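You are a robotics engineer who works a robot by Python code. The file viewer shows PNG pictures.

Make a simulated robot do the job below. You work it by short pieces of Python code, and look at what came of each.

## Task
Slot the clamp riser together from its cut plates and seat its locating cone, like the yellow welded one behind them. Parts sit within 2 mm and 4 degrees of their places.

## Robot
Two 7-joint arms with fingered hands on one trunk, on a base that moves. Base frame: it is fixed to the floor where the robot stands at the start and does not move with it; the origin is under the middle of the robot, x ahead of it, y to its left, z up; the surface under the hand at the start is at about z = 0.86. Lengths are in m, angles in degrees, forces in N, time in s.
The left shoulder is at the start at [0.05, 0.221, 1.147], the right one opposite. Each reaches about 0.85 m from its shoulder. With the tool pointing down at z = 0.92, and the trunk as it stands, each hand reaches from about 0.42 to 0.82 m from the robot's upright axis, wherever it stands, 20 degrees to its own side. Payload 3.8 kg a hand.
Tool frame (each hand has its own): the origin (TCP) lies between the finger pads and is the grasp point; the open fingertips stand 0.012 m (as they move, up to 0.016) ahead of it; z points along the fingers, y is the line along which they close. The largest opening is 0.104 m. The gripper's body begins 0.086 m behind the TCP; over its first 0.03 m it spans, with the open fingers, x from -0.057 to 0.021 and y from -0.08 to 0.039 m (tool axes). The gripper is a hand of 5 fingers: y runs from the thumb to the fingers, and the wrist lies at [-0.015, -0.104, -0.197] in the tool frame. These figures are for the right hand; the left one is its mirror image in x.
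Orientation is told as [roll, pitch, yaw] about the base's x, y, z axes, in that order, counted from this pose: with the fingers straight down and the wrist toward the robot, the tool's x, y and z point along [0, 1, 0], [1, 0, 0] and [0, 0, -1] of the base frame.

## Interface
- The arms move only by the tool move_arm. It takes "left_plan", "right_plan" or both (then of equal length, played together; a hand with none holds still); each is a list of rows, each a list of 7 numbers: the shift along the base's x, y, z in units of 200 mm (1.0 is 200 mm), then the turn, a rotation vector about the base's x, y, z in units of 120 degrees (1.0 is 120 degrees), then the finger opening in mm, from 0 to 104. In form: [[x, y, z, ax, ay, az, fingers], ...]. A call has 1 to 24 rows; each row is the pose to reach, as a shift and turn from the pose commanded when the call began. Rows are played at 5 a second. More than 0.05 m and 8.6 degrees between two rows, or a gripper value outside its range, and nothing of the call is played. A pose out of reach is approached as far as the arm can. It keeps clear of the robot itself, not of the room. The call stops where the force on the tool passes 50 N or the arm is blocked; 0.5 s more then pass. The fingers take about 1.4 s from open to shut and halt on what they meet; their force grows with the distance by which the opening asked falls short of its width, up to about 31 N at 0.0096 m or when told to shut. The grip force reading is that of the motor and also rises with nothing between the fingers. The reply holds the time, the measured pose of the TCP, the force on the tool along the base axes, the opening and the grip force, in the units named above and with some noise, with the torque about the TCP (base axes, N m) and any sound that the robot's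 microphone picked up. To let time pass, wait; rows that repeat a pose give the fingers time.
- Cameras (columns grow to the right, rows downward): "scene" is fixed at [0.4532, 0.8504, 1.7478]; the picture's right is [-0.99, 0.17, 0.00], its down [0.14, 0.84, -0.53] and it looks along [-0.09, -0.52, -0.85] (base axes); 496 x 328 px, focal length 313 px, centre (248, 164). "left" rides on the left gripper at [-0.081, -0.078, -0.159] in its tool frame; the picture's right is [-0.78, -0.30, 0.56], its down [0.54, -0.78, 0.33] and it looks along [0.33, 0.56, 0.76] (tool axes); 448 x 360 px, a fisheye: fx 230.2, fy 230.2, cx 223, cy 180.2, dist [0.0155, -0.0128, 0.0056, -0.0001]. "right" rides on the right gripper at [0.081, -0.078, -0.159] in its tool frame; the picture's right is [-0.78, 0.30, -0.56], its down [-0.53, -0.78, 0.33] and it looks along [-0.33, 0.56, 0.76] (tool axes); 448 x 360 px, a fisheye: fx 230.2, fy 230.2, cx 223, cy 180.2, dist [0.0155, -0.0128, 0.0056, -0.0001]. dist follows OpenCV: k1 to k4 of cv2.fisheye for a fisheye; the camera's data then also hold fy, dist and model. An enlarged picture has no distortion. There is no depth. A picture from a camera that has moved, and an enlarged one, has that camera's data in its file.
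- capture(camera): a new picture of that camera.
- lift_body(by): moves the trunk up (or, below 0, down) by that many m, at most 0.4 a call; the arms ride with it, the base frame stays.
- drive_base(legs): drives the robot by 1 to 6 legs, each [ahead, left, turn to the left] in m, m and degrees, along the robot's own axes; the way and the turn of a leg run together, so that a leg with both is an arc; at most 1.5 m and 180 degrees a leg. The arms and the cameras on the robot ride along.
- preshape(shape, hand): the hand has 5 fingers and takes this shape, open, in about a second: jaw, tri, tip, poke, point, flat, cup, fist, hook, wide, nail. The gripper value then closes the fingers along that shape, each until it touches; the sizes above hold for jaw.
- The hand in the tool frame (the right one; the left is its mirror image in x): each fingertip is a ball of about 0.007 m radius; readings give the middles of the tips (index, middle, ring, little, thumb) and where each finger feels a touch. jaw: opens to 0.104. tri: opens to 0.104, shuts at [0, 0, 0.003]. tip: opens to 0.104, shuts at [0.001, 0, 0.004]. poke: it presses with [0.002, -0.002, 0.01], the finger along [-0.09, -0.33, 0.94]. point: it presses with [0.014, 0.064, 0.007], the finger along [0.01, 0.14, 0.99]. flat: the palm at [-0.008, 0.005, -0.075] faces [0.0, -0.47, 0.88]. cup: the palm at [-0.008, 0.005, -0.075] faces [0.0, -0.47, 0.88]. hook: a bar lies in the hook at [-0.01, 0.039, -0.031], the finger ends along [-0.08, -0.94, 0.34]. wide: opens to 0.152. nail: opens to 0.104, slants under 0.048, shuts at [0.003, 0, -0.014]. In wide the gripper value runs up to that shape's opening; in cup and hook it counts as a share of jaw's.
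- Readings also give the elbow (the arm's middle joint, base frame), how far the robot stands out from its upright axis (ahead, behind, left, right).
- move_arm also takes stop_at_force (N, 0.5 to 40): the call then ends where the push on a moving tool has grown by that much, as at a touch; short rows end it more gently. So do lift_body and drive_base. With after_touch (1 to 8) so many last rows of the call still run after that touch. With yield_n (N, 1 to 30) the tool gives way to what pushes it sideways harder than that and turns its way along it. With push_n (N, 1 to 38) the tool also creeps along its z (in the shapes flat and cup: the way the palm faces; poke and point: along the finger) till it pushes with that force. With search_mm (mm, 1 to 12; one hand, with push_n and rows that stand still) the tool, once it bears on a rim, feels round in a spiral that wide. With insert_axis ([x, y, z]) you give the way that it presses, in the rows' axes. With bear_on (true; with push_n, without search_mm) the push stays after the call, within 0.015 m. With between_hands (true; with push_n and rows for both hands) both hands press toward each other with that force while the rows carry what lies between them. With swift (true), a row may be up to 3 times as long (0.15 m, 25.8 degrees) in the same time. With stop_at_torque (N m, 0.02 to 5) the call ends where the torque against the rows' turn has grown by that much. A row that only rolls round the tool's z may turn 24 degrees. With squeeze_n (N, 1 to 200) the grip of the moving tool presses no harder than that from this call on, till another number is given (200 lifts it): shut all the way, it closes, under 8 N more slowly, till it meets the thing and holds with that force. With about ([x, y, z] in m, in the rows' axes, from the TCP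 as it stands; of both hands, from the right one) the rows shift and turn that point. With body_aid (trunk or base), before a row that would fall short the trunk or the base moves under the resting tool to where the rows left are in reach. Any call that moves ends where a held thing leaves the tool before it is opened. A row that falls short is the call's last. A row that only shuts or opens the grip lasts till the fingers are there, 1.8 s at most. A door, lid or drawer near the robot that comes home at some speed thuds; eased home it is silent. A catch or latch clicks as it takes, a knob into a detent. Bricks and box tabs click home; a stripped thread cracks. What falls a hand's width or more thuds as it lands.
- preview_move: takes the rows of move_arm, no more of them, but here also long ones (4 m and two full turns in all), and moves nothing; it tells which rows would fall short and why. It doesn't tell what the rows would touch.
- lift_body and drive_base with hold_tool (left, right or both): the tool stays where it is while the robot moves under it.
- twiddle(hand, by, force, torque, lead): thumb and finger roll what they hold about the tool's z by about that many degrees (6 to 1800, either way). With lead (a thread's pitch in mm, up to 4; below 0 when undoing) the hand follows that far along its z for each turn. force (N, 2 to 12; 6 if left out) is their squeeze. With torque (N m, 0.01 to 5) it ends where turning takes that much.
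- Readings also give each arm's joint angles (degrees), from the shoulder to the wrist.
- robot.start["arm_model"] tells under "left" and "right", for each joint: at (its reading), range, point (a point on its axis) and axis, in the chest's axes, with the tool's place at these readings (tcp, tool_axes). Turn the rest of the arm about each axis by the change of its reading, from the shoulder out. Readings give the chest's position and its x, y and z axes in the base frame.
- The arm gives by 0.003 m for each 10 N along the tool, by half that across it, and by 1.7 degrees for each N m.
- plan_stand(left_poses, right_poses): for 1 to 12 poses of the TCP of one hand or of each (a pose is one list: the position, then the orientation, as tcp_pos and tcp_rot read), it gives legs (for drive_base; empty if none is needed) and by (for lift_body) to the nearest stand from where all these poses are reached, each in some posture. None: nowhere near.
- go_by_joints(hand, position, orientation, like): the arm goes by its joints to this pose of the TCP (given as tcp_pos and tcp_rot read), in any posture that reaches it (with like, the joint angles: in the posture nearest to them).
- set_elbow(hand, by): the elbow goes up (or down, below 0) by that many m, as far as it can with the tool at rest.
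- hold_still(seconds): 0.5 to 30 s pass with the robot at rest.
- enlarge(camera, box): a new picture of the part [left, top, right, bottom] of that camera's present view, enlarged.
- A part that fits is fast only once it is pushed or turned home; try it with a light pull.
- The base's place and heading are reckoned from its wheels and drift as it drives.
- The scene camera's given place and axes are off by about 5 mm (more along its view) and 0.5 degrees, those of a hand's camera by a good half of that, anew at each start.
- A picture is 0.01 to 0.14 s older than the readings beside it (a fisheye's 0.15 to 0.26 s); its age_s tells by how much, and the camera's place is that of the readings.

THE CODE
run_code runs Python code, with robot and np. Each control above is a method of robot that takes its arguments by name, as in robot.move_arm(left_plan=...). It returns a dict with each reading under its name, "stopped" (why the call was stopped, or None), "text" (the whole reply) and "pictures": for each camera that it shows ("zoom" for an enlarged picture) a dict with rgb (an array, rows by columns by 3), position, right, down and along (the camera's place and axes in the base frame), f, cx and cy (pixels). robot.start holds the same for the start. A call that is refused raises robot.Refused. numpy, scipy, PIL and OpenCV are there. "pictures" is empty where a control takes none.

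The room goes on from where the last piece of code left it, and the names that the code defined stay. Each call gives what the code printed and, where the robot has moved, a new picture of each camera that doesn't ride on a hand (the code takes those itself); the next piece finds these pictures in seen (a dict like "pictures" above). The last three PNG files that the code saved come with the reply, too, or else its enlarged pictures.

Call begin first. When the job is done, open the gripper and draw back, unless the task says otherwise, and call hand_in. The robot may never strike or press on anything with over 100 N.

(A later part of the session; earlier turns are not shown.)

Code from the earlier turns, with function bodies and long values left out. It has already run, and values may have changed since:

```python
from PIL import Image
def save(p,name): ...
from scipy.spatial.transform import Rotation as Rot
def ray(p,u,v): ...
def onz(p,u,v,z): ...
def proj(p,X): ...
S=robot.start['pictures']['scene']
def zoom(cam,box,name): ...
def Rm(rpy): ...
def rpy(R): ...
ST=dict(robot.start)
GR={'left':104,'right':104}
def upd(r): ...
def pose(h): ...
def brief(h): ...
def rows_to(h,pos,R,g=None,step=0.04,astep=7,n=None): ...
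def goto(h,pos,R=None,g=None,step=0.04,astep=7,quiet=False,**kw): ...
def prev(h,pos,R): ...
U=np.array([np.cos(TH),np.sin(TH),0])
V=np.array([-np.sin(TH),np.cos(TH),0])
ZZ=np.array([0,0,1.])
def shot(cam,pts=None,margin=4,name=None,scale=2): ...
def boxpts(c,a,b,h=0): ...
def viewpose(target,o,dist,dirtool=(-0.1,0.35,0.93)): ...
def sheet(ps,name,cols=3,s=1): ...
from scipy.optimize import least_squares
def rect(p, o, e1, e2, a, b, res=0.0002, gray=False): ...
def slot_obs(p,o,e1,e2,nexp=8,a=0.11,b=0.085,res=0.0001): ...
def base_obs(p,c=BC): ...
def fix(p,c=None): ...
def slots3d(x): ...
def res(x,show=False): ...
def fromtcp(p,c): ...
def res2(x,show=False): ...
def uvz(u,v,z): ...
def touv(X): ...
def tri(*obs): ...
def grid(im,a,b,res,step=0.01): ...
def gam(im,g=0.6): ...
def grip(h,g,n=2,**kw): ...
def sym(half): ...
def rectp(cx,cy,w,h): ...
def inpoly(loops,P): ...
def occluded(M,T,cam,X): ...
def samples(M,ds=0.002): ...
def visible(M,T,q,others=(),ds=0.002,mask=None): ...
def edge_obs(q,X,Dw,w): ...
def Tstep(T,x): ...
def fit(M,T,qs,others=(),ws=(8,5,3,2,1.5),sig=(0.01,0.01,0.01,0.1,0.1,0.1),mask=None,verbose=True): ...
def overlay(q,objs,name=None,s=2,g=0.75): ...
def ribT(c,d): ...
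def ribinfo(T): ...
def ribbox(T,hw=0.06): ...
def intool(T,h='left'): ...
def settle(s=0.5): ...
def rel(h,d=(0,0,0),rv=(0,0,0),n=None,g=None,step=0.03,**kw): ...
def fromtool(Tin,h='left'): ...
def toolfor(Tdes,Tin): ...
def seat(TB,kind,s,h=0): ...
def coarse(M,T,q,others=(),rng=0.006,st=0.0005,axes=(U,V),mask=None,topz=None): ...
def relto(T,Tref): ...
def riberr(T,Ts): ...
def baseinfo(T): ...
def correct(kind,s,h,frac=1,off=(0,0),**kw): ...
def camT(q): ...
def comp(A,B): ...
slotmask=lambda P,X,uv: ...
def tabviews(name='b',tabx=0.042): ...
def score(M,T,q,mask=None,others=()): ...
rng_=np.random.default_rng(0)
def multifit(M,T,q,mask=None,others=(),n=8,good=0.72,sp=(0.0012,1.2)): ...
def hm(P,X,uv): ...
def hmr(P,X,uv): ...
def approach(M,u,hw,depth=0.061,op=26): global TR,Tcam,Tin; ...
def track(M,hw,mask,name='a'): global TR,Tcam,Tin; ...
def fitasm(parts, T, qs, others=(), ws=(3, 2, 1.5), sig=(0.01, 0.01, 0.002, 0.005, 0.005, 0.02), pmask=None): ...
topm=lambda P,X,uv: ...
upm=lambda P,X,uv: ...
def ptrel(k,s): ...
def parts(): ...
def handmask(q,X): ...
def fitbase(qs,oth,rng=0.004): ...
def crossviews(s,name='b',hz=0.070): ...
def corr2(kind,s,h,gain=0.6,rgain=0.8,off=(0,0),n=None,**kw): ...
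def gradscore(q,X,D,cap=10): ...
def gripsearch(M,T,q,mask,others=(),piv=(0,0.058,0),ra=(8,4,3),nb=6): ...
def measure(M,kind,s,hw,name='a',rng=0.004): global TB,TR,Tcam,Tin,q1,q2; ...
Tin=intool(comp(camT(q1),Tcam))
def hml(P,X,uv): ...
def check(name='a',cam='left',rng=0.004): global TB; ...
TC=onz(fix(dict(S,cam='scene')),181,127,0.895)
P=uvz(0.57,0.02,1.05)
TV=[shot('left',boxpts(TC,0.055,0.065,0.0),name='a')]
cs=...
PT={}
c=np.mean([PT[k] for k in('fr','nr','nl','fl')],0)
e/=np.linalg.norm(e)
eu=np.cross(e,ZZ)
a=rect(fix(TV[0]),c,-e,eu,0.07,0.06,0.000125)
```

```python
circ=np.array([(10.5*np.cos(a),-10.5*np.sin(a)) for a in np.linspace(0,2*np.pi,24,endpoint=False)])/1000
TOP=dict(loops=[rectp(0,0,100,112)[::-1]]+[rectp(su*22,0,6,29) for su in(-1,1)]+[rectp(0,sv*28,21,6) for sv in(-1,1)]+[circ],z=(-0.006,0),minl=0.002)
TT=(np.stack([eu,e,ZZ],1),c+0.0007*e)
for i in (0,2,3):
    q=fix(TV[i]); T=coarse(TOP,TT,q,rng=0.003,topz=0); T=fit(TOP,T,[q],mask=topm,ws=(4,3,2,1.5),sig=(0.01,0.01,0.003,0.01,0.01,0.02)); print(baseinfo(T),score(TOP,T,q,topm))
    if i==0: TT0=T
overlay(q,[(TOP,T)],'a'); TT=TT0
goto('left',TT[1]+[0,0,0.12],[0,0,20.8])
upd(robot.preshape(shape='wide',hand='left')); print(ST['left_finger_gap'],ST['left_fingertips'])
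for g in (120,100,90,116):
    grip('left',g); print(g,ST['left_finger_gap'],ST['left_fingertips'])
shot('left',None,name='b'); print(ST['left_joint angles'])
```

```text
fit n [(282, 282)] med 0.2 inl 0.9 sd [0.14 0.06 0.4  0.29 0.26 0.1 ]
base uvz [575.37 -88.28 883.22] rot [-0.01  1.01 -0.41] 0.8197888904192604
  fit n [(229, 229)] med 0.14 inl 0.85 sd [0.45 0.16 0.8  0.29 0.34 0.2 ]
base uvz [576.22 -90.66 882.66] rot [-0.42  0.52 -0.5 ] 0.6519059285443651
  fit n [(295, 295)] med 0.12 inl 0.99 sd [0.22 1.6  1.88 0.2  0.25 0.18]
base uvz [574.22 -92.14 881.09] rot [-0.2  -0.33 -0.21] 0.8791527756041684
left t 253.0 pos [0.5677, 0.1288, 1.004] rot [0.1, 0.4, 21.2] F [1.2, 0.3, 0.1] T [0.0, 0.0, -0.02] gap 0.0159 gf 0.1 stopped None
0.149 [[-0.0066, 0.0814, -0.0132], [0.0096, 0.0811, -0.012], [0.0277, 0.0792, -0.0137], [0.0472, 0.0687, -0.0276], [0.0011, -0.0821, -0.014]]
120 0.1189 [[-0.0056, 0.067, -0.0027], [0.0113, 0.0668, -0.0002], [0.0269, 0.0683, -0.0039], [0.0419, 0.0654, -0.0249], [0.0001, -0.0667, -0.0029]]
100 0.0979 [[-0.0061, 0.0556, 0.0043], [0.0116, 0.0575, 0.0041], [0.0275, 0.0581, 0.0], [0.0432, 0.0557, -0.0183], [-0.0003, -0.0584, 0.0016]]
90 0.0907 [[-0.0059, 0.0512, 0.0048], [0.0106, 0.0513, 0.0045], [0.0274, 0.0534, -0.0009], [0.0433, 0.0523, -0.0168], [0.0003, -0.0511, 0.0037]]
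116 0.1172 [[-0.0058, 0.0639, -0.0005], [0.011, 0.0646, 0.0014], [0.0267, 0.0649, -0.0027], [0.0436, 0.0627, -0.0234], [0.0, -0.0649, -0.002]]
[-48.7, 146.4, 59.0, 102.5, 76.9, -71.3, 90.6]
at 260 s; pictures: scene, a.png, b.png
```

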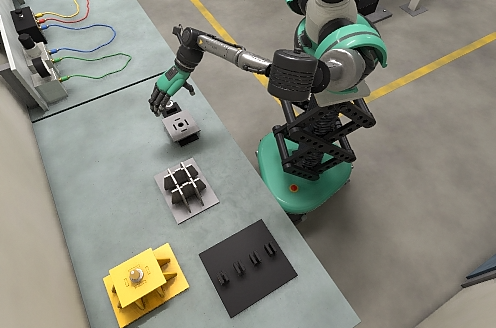

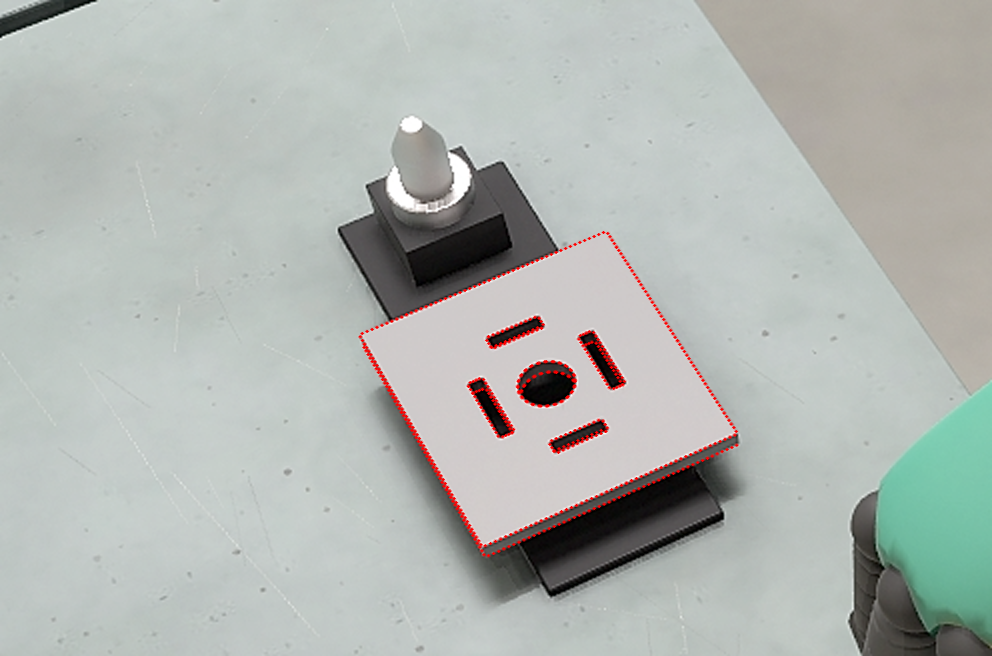

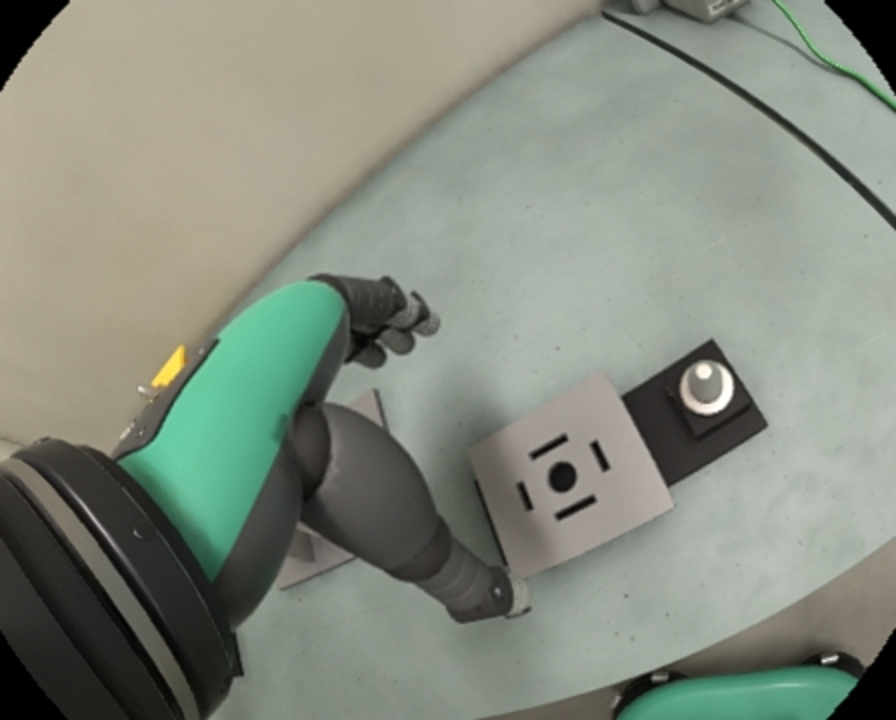

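```python
print(prev('left',TT[1]+[0,0,-0.003],[0,0,20.8]))
print(prev('left',uvz(0.574,-0.193,0.905),[0,0,20.8]))
print(prev('left',uvz(0.574,-0.193,0.905),[0,0,-20]))
print(prev('left',uvz(0.574,-0.193,0.905),[0,0,-45]))
print(ST['left_elbow'],ST['chest position'],ST['trunk travel left (down, up)'])
print(robot.plan_stand(left_poses=[list(TT[1])+[0,0,21],list(uvz(0.666,0.139,0.95))+[0,0,21]]))
```

```text
every row is in reach
left fingertips at the last pose, as now bent (base frame): [[0.632, 0.142, 0.88], [0.627, 0.159, 0.878], [0.621, 0.174, 0.882], [0.614, 0.188, 0.902], [0.509, 0.102, 0.881]]
left hand would fall short: row 2, 3, 4 (row 2: joint 1, 2 at its end (1 is at the shoulder); short by 0.036 m and 0.0 degrees; another posture of the arm reaches the last pose; with body_aid the robot looks for a place from which the rows are in reach)
left fingertips at the last pose, as now bent (base frame): [[0.668, 0.044, 0.905], [0.663, 0.06, 0.903], [0.658, 0.075, 0.907], [0.65, 0.09, 0.927], [0.546, 0.004, 0.906]]
left hand would fall short: row 4, 5, 6 (row 4: joint 1, 2 at its end (1 is at the shoulder); short by 0.018 m and 5.0 degrees; another posture of the arm reaches the last pose; with body_aid the robot looks for a place from which the rows are in reach)
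left fingertips at the last pose, as now bent (base frame): [[0.664, 0.0, 0.905], [0.671, 0.015, 0.903], [0.677, 0.03, 0.907], [0.68, 0.046, 0.927], [0.545, 0.05, 0.906]]
left hand would fall short: row 8, 9, 10 (row 8: joint 1, 2 at its end (1 is at the shoulder); short by 0.009 m and 3.0 degrees; another posture of the arm reaches the last pose; with body_aid the robot looks for a place from which the rows are in reach)
left fingertips at the last pose, as now bent (base frame): [[0.647, -0.022, 0.905], [0.66, -0.011, 0.903], [0.671, 0.0, 0.907], [0.681, 0.013, 0.927], [0.561, 0.073, 0.906]]
[0.2704, 0.3615, 1.2778] [0.0109, 0.0015, 1.1548] [-0.228, 0.228]
{'stopped': None, 'text': 'legs: []\nby: 0.0', 'legs': [], 'by': 0.0, 'pictures': {}}
at 260 s; pictures: scene
```

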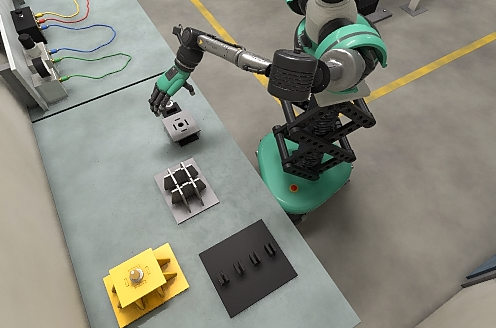

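```python
r=upd(robot.set_elbow(hand='left',by=-0.08)); print(r['text'].split('\n')[0:3],ST['left_joint angles'],ST['left_elbow']); settle(); brief('left')
print(prev('left',TT[1]+[0,0,-0.003],[0,0,20.8]).split('\n')[0])
print(prev('left',uvz(0.574,-0.193,0.905),[0,0,20.8]).split('\n')[0])
print(prev('left',uvz(0.574,-0.193,0.905),[0,0,-20]).split('\n')[0])
```

```text
['t: 261.0', 'left_tcp_pos: [0.5685, 0.128, 1.0052]', 'left_tcp_rot: [0.1, 0.3, 21.2]'] [-63.8, 141.3, 78.0, 102.6, 66.8, -83.3, 86.6] [0.2875, 0.3789, 1.2159]
left t 261.5 pos [0.5669, 0.1288, 1.0044] rot [0.1, 0.4, 21.2] F [0.4, 0.1, -1.1] T [-0.01, 0.01, 0.0] gap 0.1172 gf 0.0 stopped None
every row is in reach
left hand would fall short: row 2, 3, 4 (row 2: joint 1, 2 at its end (1 is at the shoulder); short by 0.036 m and 0.0 degrees; another posture of the arm reaches the last pose; with body_aid the robot looks for a place from which the rows are in reach)
left hand would fall short: row 4, 5, 6 (row 4: joint 1, 2 at its end (1 is at the shoulder); short by 0.018 m and 5.0 degrees; another posture of the arm reaches the last pose; with body_aid the robot looks for a place from which the rows are in reach)
at 262 s; pictures: scene
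```

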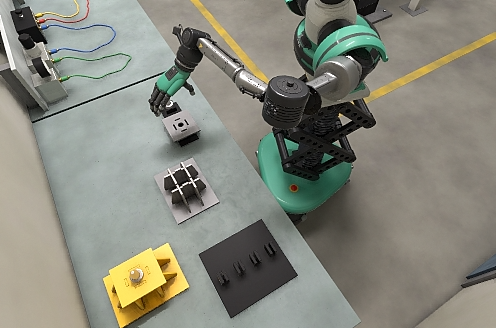

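```python
rel('left',0.04*ZZ)
r=upd(robot.drive_base(legs=[[0,0,-15]])); print(r['stopped'],ST['robot x, y, heading']); settle(1); brief('left')
goto('left',TT[1]+[0,0,0.12],[0,0,20.8]); settle(); print(ST['left_joint angles'])
print(prev('left',TT[1]+[0,0,-0.003],[0,0,20.8]).split('\n')[0])
print(prev('left',uvz(0.574,-0.193,0.905),[0,0,20.8]).split('\n')[0])
print(prev('left',uvz(0.574,-0.193,0.905),[0,0,0]).split('\n')[0])
print(prev('left',uvz(0.666,0.139,0.94),[0,0,21]).split('\n')[0])
def plbox(T,m=0.002): return np.array([T[1]+T[0]@[i*(0.05+m),j*(0.056+m),0] for i in(-1,1) for j in(-1,1)])
q=fix(shot('left',plbox(TT,0.012))); T=coarse(TOP,TT,q,rng=0.012,topz=0); T=fit(TOP,T,[q],mask=topm,ws=(5,3,2,1.5),sig=(0.01,0.01,0.003,0.01,0.01,0.03)); print(baseinfo(T),score(TOP,T,q,topm)); overlay(q,[(TOP,T)],'a');
```

```text
None [-0.0013, -0.0007, -14.9]
left t 264.8 pos [0.5837, -0.0209, 1.0445] rot [0.1, 0.3, 6.5] F [0.8, -0.7, -0.3] T [0.01, 0.03, 0.0] gap 0.1172 gf 0.0 stopped None
left t 266.2 pos [0.5676, 0.1261, 1.0009] rot [-0.2, 0.0, 20.8] F [-0.4, -0.3, 0.3] T [0.02, 0.04, 0.0] gap 0.1172 gf 0.1 stopped None
[-48.1, 120.7, 59.9, 116.8, 67.5, -82.5, 92.9]
every row is in reach
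every row is in reach
every row is in reach
every row is in reach
  fit n [(250, 254)] med 0.14 inl 0.96 sd [0.1  0.2  0.5  0.27 0.24 0.12]
base uvz [576.22 -87.09 882.81] rot [ 0.57  0.58 -0.28] 0.7980106924023043
at 267 s; pictures: scene, a.png
```

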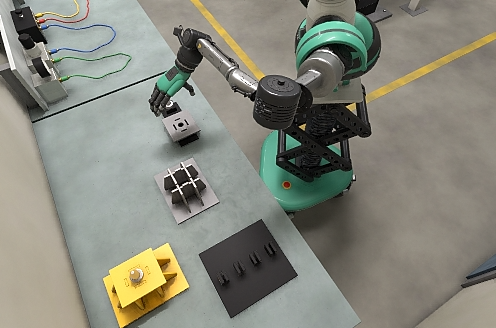

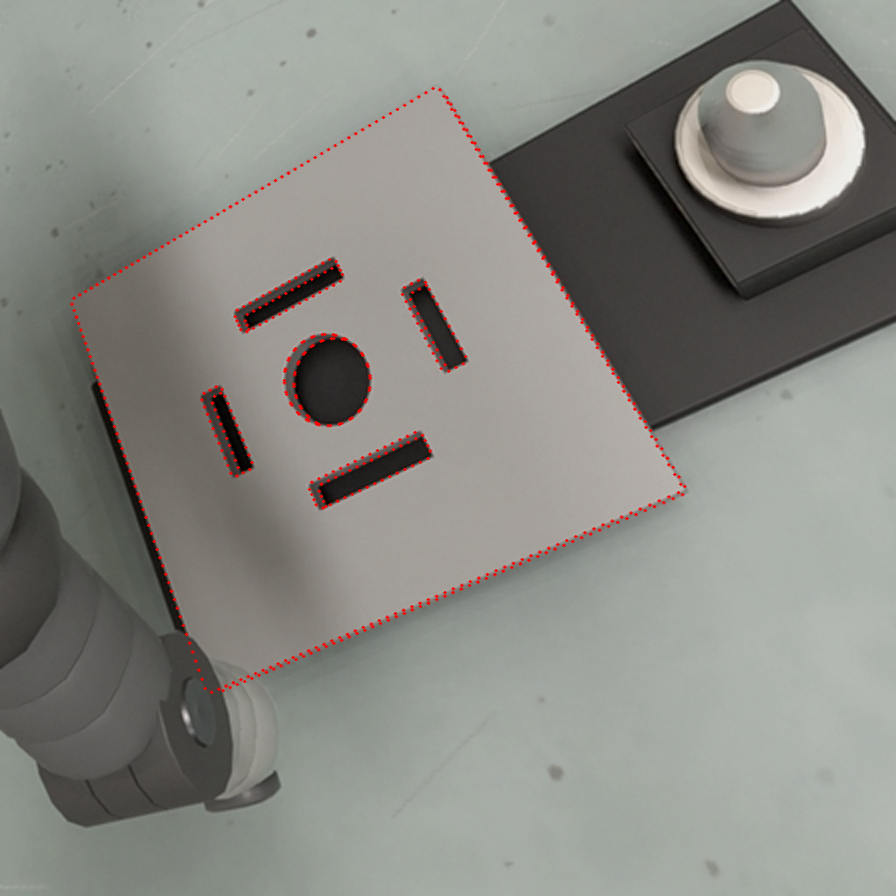

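```python
TT=T
grip('left',60)
def ptrack(T,name=None,rng=0.004,mask=None,prior=0.01):
    q=fix(shot('left',plbox(T,0.004))); mk=lambda P,X,uv:(P[:,2]>-1e-6)&(hmask2(q,X))
    T=coarse(TOP,T,q,rng=rng,mask=mk); T=fit(TOP,T,[q],mask=mk,ws=(5,3,2,1.5),sig=(0.01,0.01,0.003,prior,prior,0.03),verbose=False)
    print(baseinfo(T),'score %.2f'%score(TOP,T,q,mk),'in tool',(intool(T)[1]*1000).round(1))
    if name: overlay(q,[(TOP,T)],name)
    return T,q
HP2=np.array([(0,120),(160,135),(200,140),(226,160),(222,185),(170,190),(172,205),(205,230),(228,256),(255,268),(270,292),(260,306),(225,305),(150,268),(120,310),(120,360),(0,360)],float)
def hmask2(q,X):
    f=dict(q); f.update(f=230.2,fy=230.2,cx=223.,cy=180.2,dist=np.array([0.0155,-0.0128,0.0056,-0.0001]))
    return ~inpoly([HP2],proj(f,X))
goto('left',TT[1]+[0,0,0.025],[0,0,20.8],step=0.02,stop_at_force=3); settle(); TT,q=ptrack(TT)
r=rel('left',-0.022*ZZ,n=22,stop_at_force=1.8); print(r['stopped']); settle(); brief('left'); print(ST['left_mean force'],ST['left_fingertips'],ST.get('left_touch'))
TT,q=ptrack(TT,'a')
```

```text
left t 272.7 pos [0.5685, 0.1294, 0.9098] rot [0.2, -0.2, 20.9] F [0.7, -0.1, -0.2] T [0.02, 0.0, 0.04] gap 0.0605 gf 0.0 stopped None
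base uvz [575.31 -87.81 883.77] rot [ 0.02  0.16 -0.16] score 0.79 in tool [-2.9 -1.5 26.1]
stopped in row 15 (left hand): the force on the tool changed by as much as was asked; the commanded pose now lies on the row's line, as far along as the tool got
left t 277.2 pos [0.5668, 0.1252, 0.8969] rot [0.2, -0.3, 20.9] F [-0.3, -0.6, -0.5] T [-0.01, 0.0, 0.0] gap 0.0588 gf 0.0 stopped None
[-0.61, -0.12, 0.17] [[-0.0063, 0.0372, 0.0037], [0.0111, 0.0372, 0.0036], [0.0275, 0.0376, 0.0], [0.0429, 0.0395, -0.012], [0.0, -0.038, 0.0021]] [[-0.0094, 0.0015, 0.0041], [0.0093, 0.0034, 0.0037], None, None, [0.0005, -0.0033, 0.0035]]
base uvz [576.22 -87.73 883.63] rot [-0.09  0.26 -0.23] score 0.83 in tool [ 0.5  2.4 13.3]
at 277 s; pictures: scene, a.png
```

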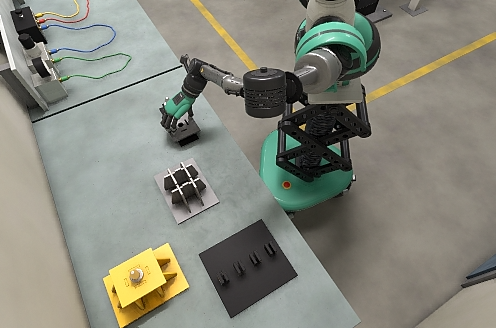

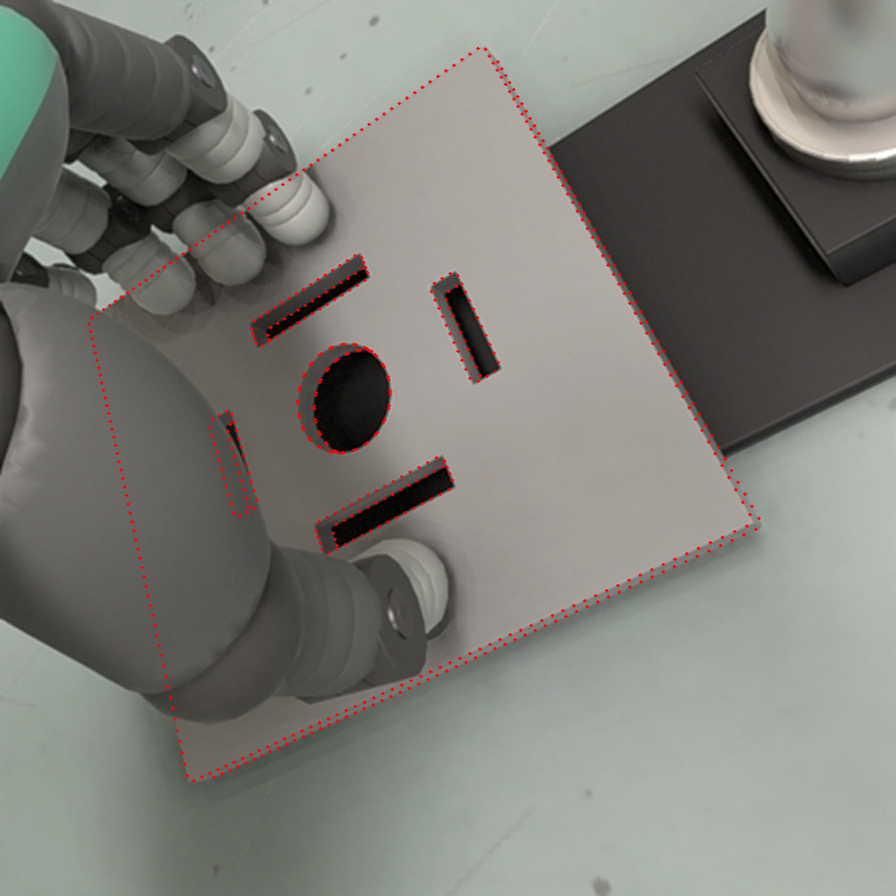

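```python
def upd(r):
    if 'left_tcp_pos' in r:
        for k in ('left_touch','left_mean force'): ST.pop(k,None)
    for k,v in r.items():
        if k!='pictures': ST[k]=v
    return r
rel('left',-0.002*ZZ,n=4); settle(); brief('left'); print(ST['left_mean force'],ST['left_fingertips'],ST.get('left_touch'))
TT,q=ptrack(TT); print('cam',relto(TT,camT(q))[1]*1000); Tref=relto(TT,camT(q)); t,R=pose('left'); print(R.T@(q['position']-t))
rel('left',0.015*ZZ,n=2); settle(); brief('left')
```

```text
left t 278.9 pos [0.5671, 0.1248, 0.8971] rot [0.2, -0.3, 20.9] F [-0.7, 1.1, 5.7] T [0.0, 0.0, 0.02] gap 0.0612 gf 0.1 stopped None
[-0.22, 0.44, 6.0] [[-0.0077, 0.0374, 0.0047], [0.0111, 0.0372, 0.0036], [0.0275, 0.0376, 0.0], [0.0429, 0.0395, -0.012], [-0.0003, -0.0378, 0.0039]] [None, [0.0084, 0.0359, 0.0121], None, None, [-0.0032, -0.0434, 0.012]]
base uvz [576.17 -87.72 883.63] rot [-0.15  0.26 -0.29] score 0.84 in tool [ 1.   2.2 13.5]
cam [ 10.1069  40.9577 199.2376]
[-0.0801 -0.0728 -0.1576]
left t 280.3 pos [0.5677, 0.1262, 0.911] rot [0.2, -0.3, 20.9] F [-0.1, -0.2, -0.2] T [0.02, -0.01, -0.01] gap 0.0616 gf 0.0 stopped None
at 280 s; pictures: scene, 796_zoom.png
```

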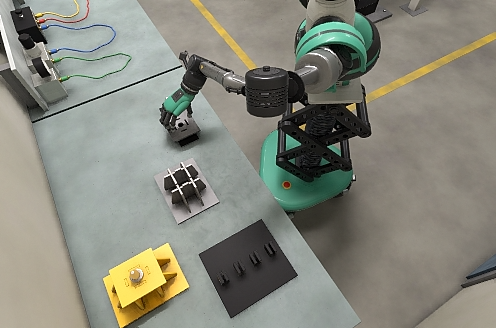

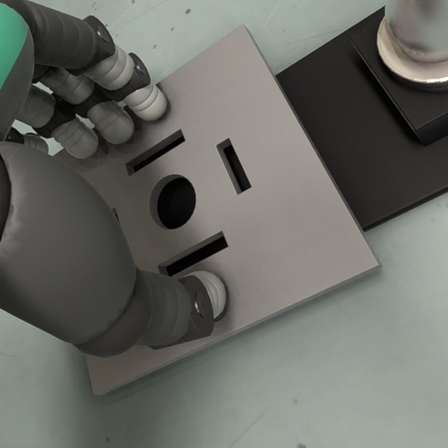

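```python
CT=np.array([-0.0808,-0.0752,-0.159])
def intool2(T,q):
    t,R=pose('left'); return R.T@(T[1]-q['position'])+CT
grip('left',118)
for tz,g in((0.008,1.0),(-0.0012,0.8),(-0.0012,0.6)):
    TT,q=ptrack(TT); e=intool2(TT,q)-[0.003,0,tz]; print('  err',e*1000); t,R=pose('left')
    if np.abs(e).max()<0.0007: break
    r=rel('left',R@(e*[0.7,0.7,g]),n=5,stop_at_force=3); print(r['stopped']); settle()
TT,q=ptrack(TT,'a'); print(intool2(TT,q)*1000); brief('left'); print(ST['left_fingertips'],ST.get('left_touch'))
```

```text
base uvz [575.41 -88.75 884.36] rot [-0.19  0.15 -0.32] score 0.85 in tool [-1.2  0.4 26.5]
  err [-2.7778 -0.0394 16.9275]
None
base uvz [575.5  -87.18 883.72] rot [-0.16  0.3  -0.33] score 0.82 in tool [ 2.9 -0.   9. ]
  err [-0.7237 -0.4755  8.5774]
None
base uvz [574.4  -88.83 884.89] rot [-0.11  0.21 -0.35] score 0.87 in tool [ 2.2 -0.6  1.9]
  err [0.2304 0.942  1.72  ]
None
base uvz [574.89 -88.22 883.88] rot [-0.15  0.22 -0.29] score 0.87 in tool [ 1.4 -1.7  1.2]
[ 2.4884 -0.052  -0.1783]
left t 287.4 pos [0.57, 0.125, 0.8851] rot [0.2, -0.2, 20.9] F [0.4, 0.5, 1.0] T [0.0, 0.0, 0.02] gap 0.1176 gf 0.1 stopped None
[[-0.0064, 0.0643, -0.0007], [0.0111, 0.0658, 0.0001], [0.0276, 0.068, -0.0034], [0.0425, 0.0625, -0.0216], [-0.0002, -0.0664, -0.0025]] None
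at 287 s; pictures: scene, a.png
```

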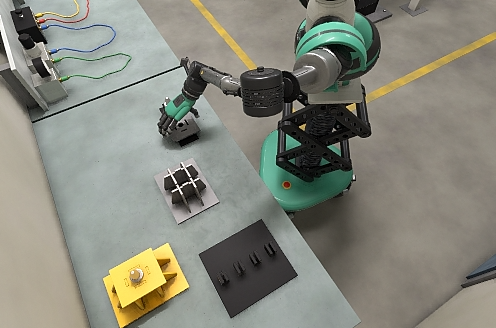

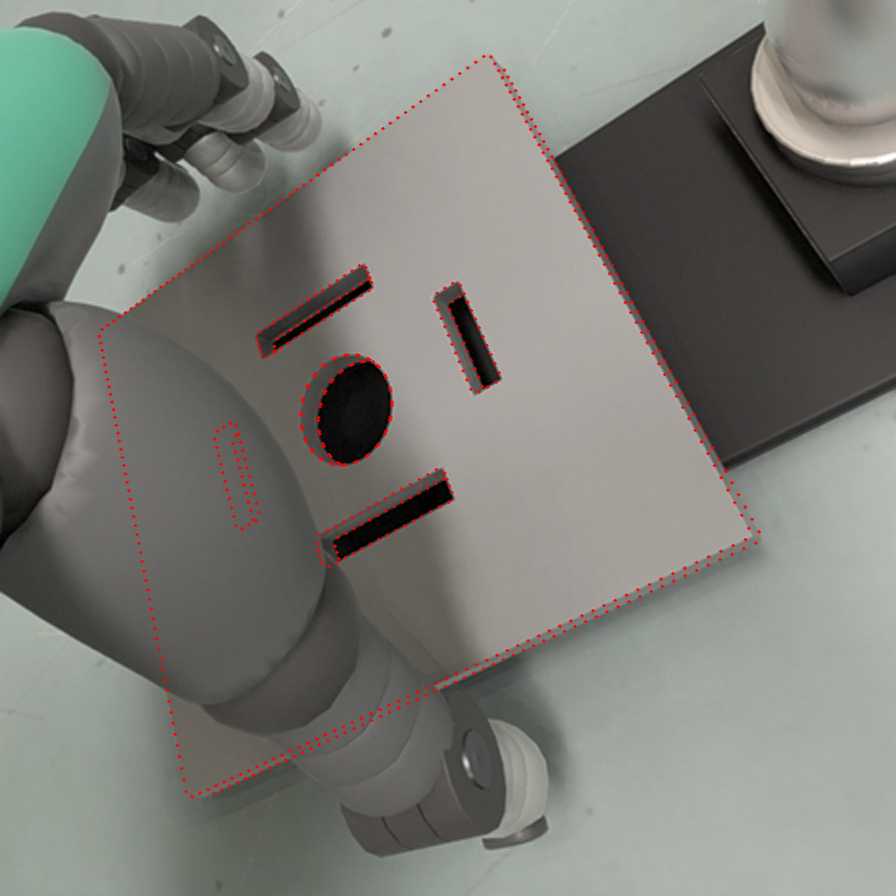

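```python
rel('left',-0.001*ZZ,n=1); settle()
grip('left',104); TT,q=ptrack(TT); print(intool2(TT,q)*1000,ST['left_fingertips'],ST.get('left_touch'))
GR['left']=84; upd(robot.move_arm(left_plan=[[0,0,0,0,0,0,g] for g in (99,94,89,84,84)])); settle(); brief('left')
print(ST['left_mean force'],ST['left_fingertips'],ST.get('left_touch'))
TT,q=ptrack(TT,'a',prior=0.05); print(intool2(TT,q)*1000)
```

```text
base uvz [575.5  -88.31 884.  ] rot [-0.16  0.31 -0.32] score 0.86 in tool [ 0.9 -1.5  1.6]
[ 2.6009  0.5943 -0.9348] [[-0.0059, 0.057, 0.0025], [0.0108, 0.0567, 0.0047], [0.0283, 0.0554, -0.0001], [0.043, 0.0527, -0.0173], [0.0004, -0.0573, 0.0021]] [[-0.0053, 0.0497, -0.0013], None, [0.0278, 0.0499, -0.0002], None, [-0.0001, -0.0497, -0.0008]]
left t 291.7 pos [0.5708, 0.1231, 0.8884] rot [0.3, -0.3, 20.7] F [-1.0, 1.3, 5.4] T [-0.02, -0.13, -0.08] gap 0.0981 gf 30.7 stopped None
[0.21, 1.2, 4.97] [[-0.0053, 0.0545, 0.0041], [0.0117, 0.0545, 0.0039], [0.0283, 0.0531, 0.0002], [0.0425, 0.0511, -0.0165], [-0.0004, -0.056, 0.0031]] [[-0.0066, 0.0485, 0.0022], [0.0108, 0.0494, 0.0035], [0.0276, 0.0489, 0.0007], None, [0.0003, -0.0512, 0.0012]]
base uvz [575.52 -87.36 883.88] rot [-0.21  0.21 -0.31] score 0.83 in tool [ 4.3 -1.2  4.5]
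[ 2.4723 -0.2397  1.2015]
at 292 s; pictures: scene, a.png
```

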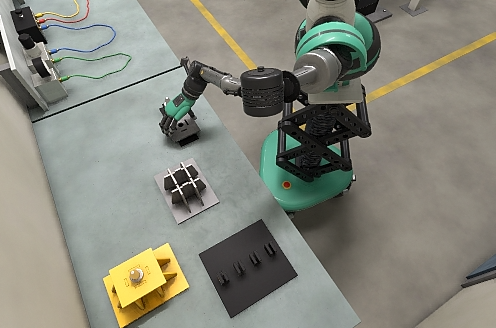

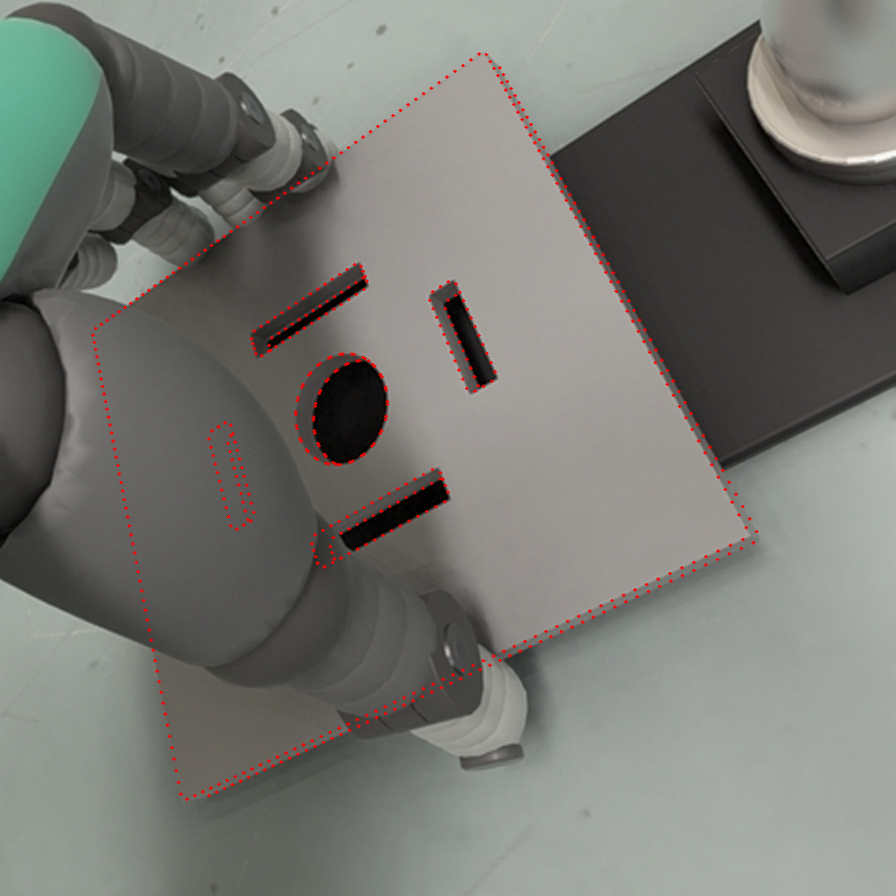

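```python
grip('left',114); rel('left',-0.003*ZZ,n=2,stop_at_force=4); settle(); TT,q=ptrack(TT); print(intool2(TT,q)*1000)
GR['left']=84; upd(robot.move_arm(left_plan=[[0,0,0,0,0,0,g] for g in (106,99,94,89,84,84)])); settle(); brief('left')
print(ST['left_mean force'],ST['left_fingertips'],ST.get('left_touch'))
TT,q=ptrack(TT,'a',prior=0.05); print(intool2(TT,q)*1000)
```

```text
base uvz [576.17 -87.75 883.93] rot [-0.17  0.25 -0.21] score 0.87 in tool [ 2.6 -0.6 -1. ]
[ 2.0057 -0.4394 -4.2158]
left t 298.4 pos [0.5691, 0.1236, 0.884] rot [0.3, 0.2, 20.6] F [-0.2, 0.2, 4.3] T [-0.04, 0.25, -0.01] gap 0.0942 gf 31.2 stopped None
[-0.89, 0.6, 4.8] [[-0.0059, 0.0554, 0.0035], [0.0104, 0.0551, 0.0038], [0.0284, 0.0547, 0.0012], [0.0422, 0.0494, -0.0146], [0.0004, -0.0553, 0.0027]] [[-0.0058, 0.0496, -0.0019], [0.0108, 0.0511, 0.004], [0.0274, 0.0496, 0.0006], None, [0.0007, -0.0505, -0.0018]]
base uvz [577.37 -88.21 884.78] rot [-0.16 -0.06 -0.29] score 0.88 in tool [ 2.4  2.1 -0.8]
[ 2.4349  0.5656 -2.0802]
at 298 s; pictures: scene, a.png
```

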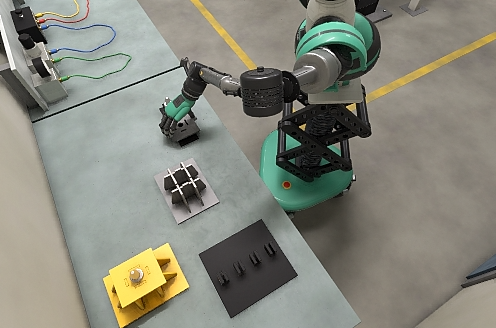

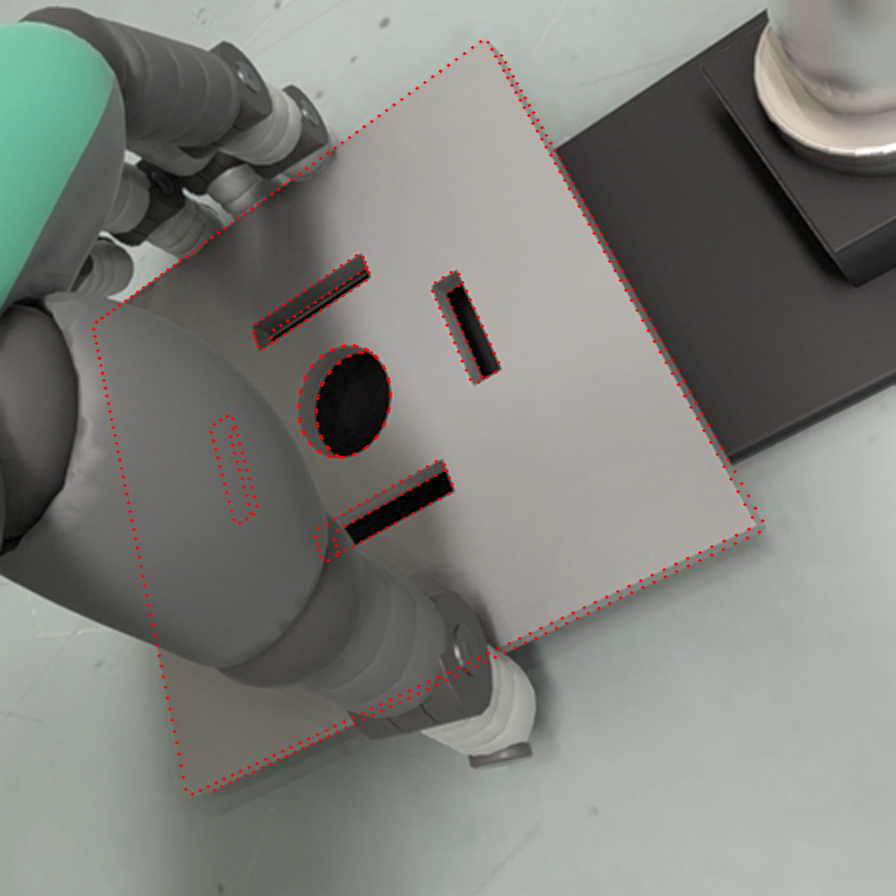

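```python
Tcam=relto(TT,camT(q))
def ptrack2(name=None,verbose=True):
    global Tcam,TT,Tin,q1
    t,R=pose('left'); q=fix(shot('left',plbox((R@np.array([[0,1,0],[1,0,0],[0,0,-1.]]),t+R@[0.002,0,0]),0.005))); T=comp(camT(q),Tcam)
    mk=lambda P,X,uv:(P[:,2]>-1e-6)&(hmask2(q,X))
    best=None
    for k in range(6):
        T1=T if k==0 else Tstep(T,np.r_[rng_.normal(size=3)*0.001,np.radians(rng_.normal(size=3)*2)])
        T1=coarse(TOP,T1,q,rng=0.002,mask=mk); T1=fit(TOP,T1,[q],mask=mk,ws=(7,5,3,2,1.5) if k else (4,3,2,1.5),verbose=False); s=score(TOP,T1,q,mk)
        if best is None or s>best[0]: best=(s,T1)
        if s>0.8: break
    s,TT=best; Tcam=relto(TT,camT(q)); Tin=intool(TT); q1=q
    if verbose: print('top',baseinfo(TT),'score %.2f'%s,'in tool',(intool2(TT,q)*1000).round(1),Rot.from_matrix(Tin[0]@np.array([[0,1,0],[1,0,0],[0,0,-1.]])).as_rotvec(degrees=True).round(2))
    if name: overlay(q,[(TOP,TT)],name)
rel('left',0.011*ZZ,n=5); settle(); brief('left'); print(ST['left_mean force']); ptrack2()
settle(3); ptrack2('a'); print(ST['left_mean force'],ST['left_fingertips'],ST.get('left_touch'))
```

```text
left t 301.1 pos [0.5695, 0.1235, 0.8973] rot [0.1, 0.2, 20.6] F [-0.2, 0.5, -0.5] T [0.0, 0.03, -0.02] gap 0.0838 gf 0.1 stopped None
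[0.05, -0.22, -0.28]
top base uvz [578.09 -88.37 898.48] rot [-4.85 -0.02  2.36] score 0.17 in tool [ 2.3  1.6 -4.9] [-0.24 -4.96 -2.95]
top base uvz [578.   -89.01 901.55] rot [-5.66  2.38  2.94] score 0.17 in tool [ 1.6  1.6 -7.9] [ 2.16 -5.78 -3.42]
[-0.04, -0.08, -0.08] [[-0.0059, 0.0489, 0.0036], [0.011, 0.0485, 0.0042], [0.0278, 0.0491, -0.0001], [0.0428, 0.0508, -0.0155], [0.0, -0.0496, 0.0026]] None
at 304 s; pictures: scene, a.png
```

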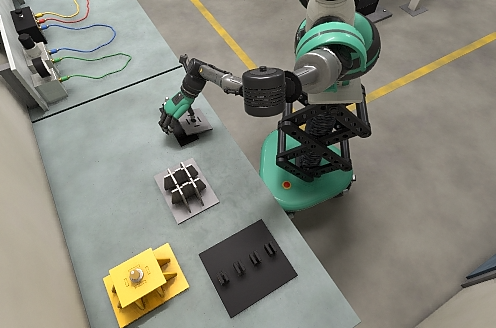

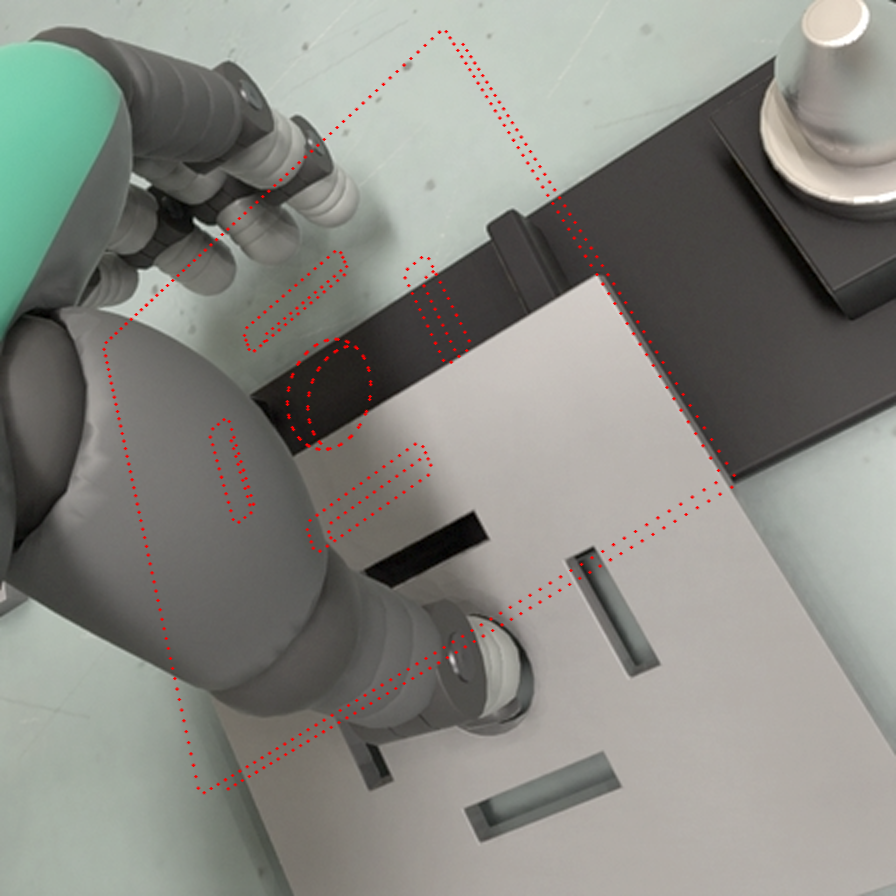

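```python
print(r['text'] if False else '')
rel('left',0.06*ZZ,n=4,stop_at_force=4); goto('left',uvz(0.53,0.0,1.0),[0,0,20.8]); settle()
C0=uvz(0.53,-0.088,0.875)
TW=[shot('left',boxpts(C0,0.085,0.075,0.0),name='a')]
TW.append(shot('scene',boxpts(C0,0.085,0.1,0.0),name='b'))
```

```text
left t 308.1 pos [0.4944, 0.1927, 0.9999] rot [-0.1, 0.2, 20.6] F [-0.4, 0.4, 0.2] T [-0.01, 0.02, 0.0] gap 0.0838 gf 0.1 stopped None
at 309 s; pictures: scene, a.png, b.png
```

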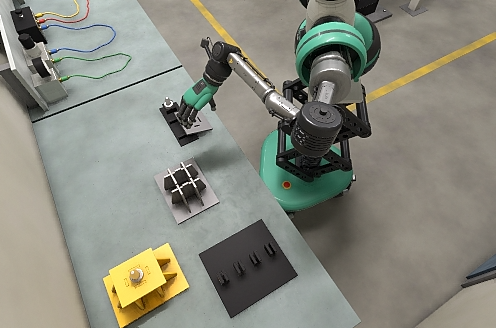

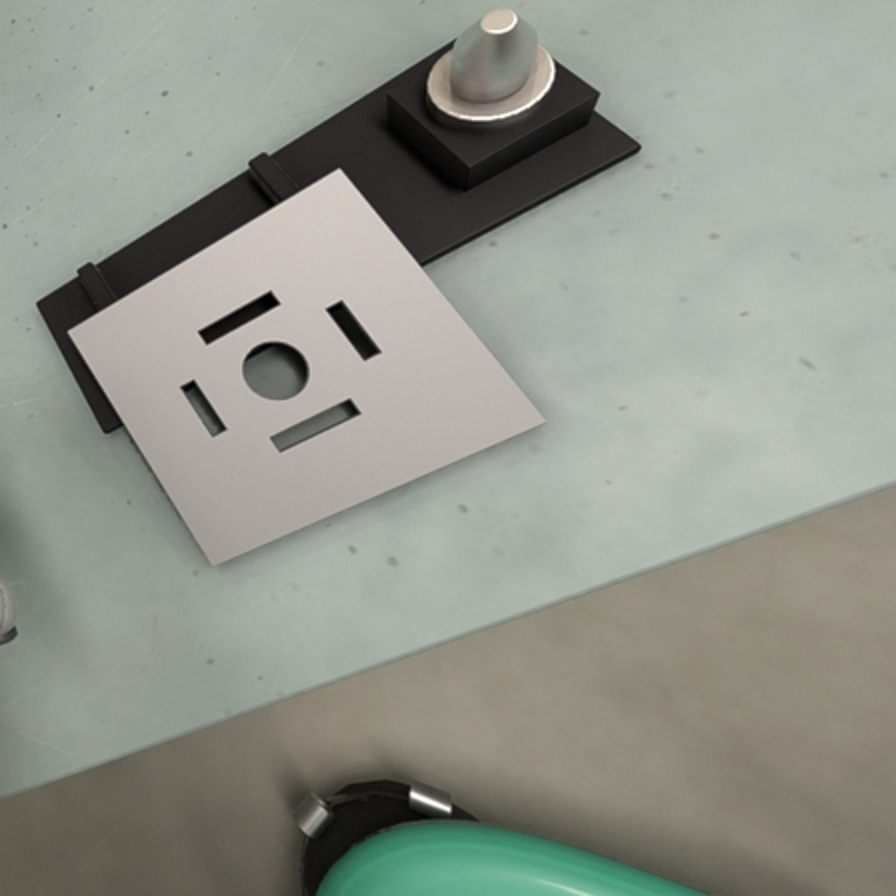

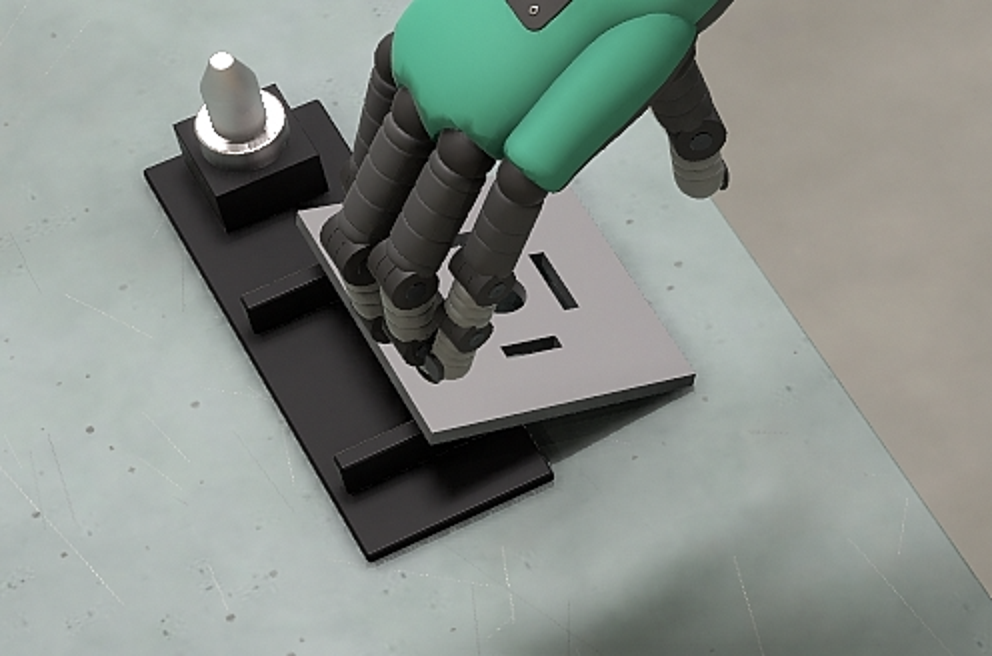

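```python
q=fix(TW[0])
obj=np.array([[0.05,0.056,0],[0.05,-0.056,0],[-0.05,-0.056,0],[-0.05,0.056,0]]); px=np.array([(68,331),(339,169),(546,421),(215,565)])/2
T0=(np.stack([U,V,ZZ],1)@Rot.from_rotvec([0,-20,0],degrees=True).as_matrix(),uvz(0.53,-0.088,0.88))
s=least_squares(lambda x:(proj(q,obj@Tstep(T0,x)[0].T+Tstep(T0,x)[1])-px).ravel(),np.zeros(6),x_scale=0.01); T=Tstep(T0,s.x); print(baseinfo(T),s.fun)
TT=fit(TOP,T,[q],mask=topm,ws=(4,3,2,1.5)); print(baseinfo(TT),score(TOP,TT,q,topm)); print(touv(obj@TT[0].T+TT[1]-0.006*TT[0][:,2]))
overlay(q,[(TOP,TT)],'a')
upd(robot.preshape(shape='tri',hand='left')); grip('left',45); print(ST['left_finger_gap'],ST['left_fingertips'])
t,R=pose('left'); q=fix(shot('left',boxpts(t,0.045,0.02,0.04),name='b'))
t2=q['position']-R@CT
ims=[grid(gam(rect(q,t2+R@[x,0,0],R[:,1],-R[:,2],0.055,0.04,0.000125*1.25)),0.055,0.04,0.000125*1.25) for x in(-0.008,-0.017)]
sheet(ims,'c',cols=2)
```

```text
base uvz [528.77 -86.2  875.7 ] rot [  0.15 -17.71  -0.13] [ 0.3257  0.2717  0.1463 -0.183  -0.0792 -0.2153 -0.3507  0.1971]
  fit n [(275, 275)] med 0.05 inl 1.0 sd [0.12 0.11 0.27 0.5  0.54 0.16]
base uvz [528.14 -85.86 877.6 ] rot [  0.01 -18.73  -0.24] 0.9231457684760832
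[[ 0.5776 -0.0301  0.888 ]
 [ 0.5772 -0.1421  0.8879]
 [ 0.4825 -0.1417  0.8558]
 [ 0.4829 -0.0297  0.8559]]
0.045 [[-0.0089, 0.0298, 0.0039], [0.009, 0.03, 0.0039], [0.0258, -0.0079, -0.0547], [0.0358, -0.0084, -0.0615], [-0.0004, -0.0314, 0.0027]]
at 311 s; pictures: scene, a.png, b.png, c.png
```

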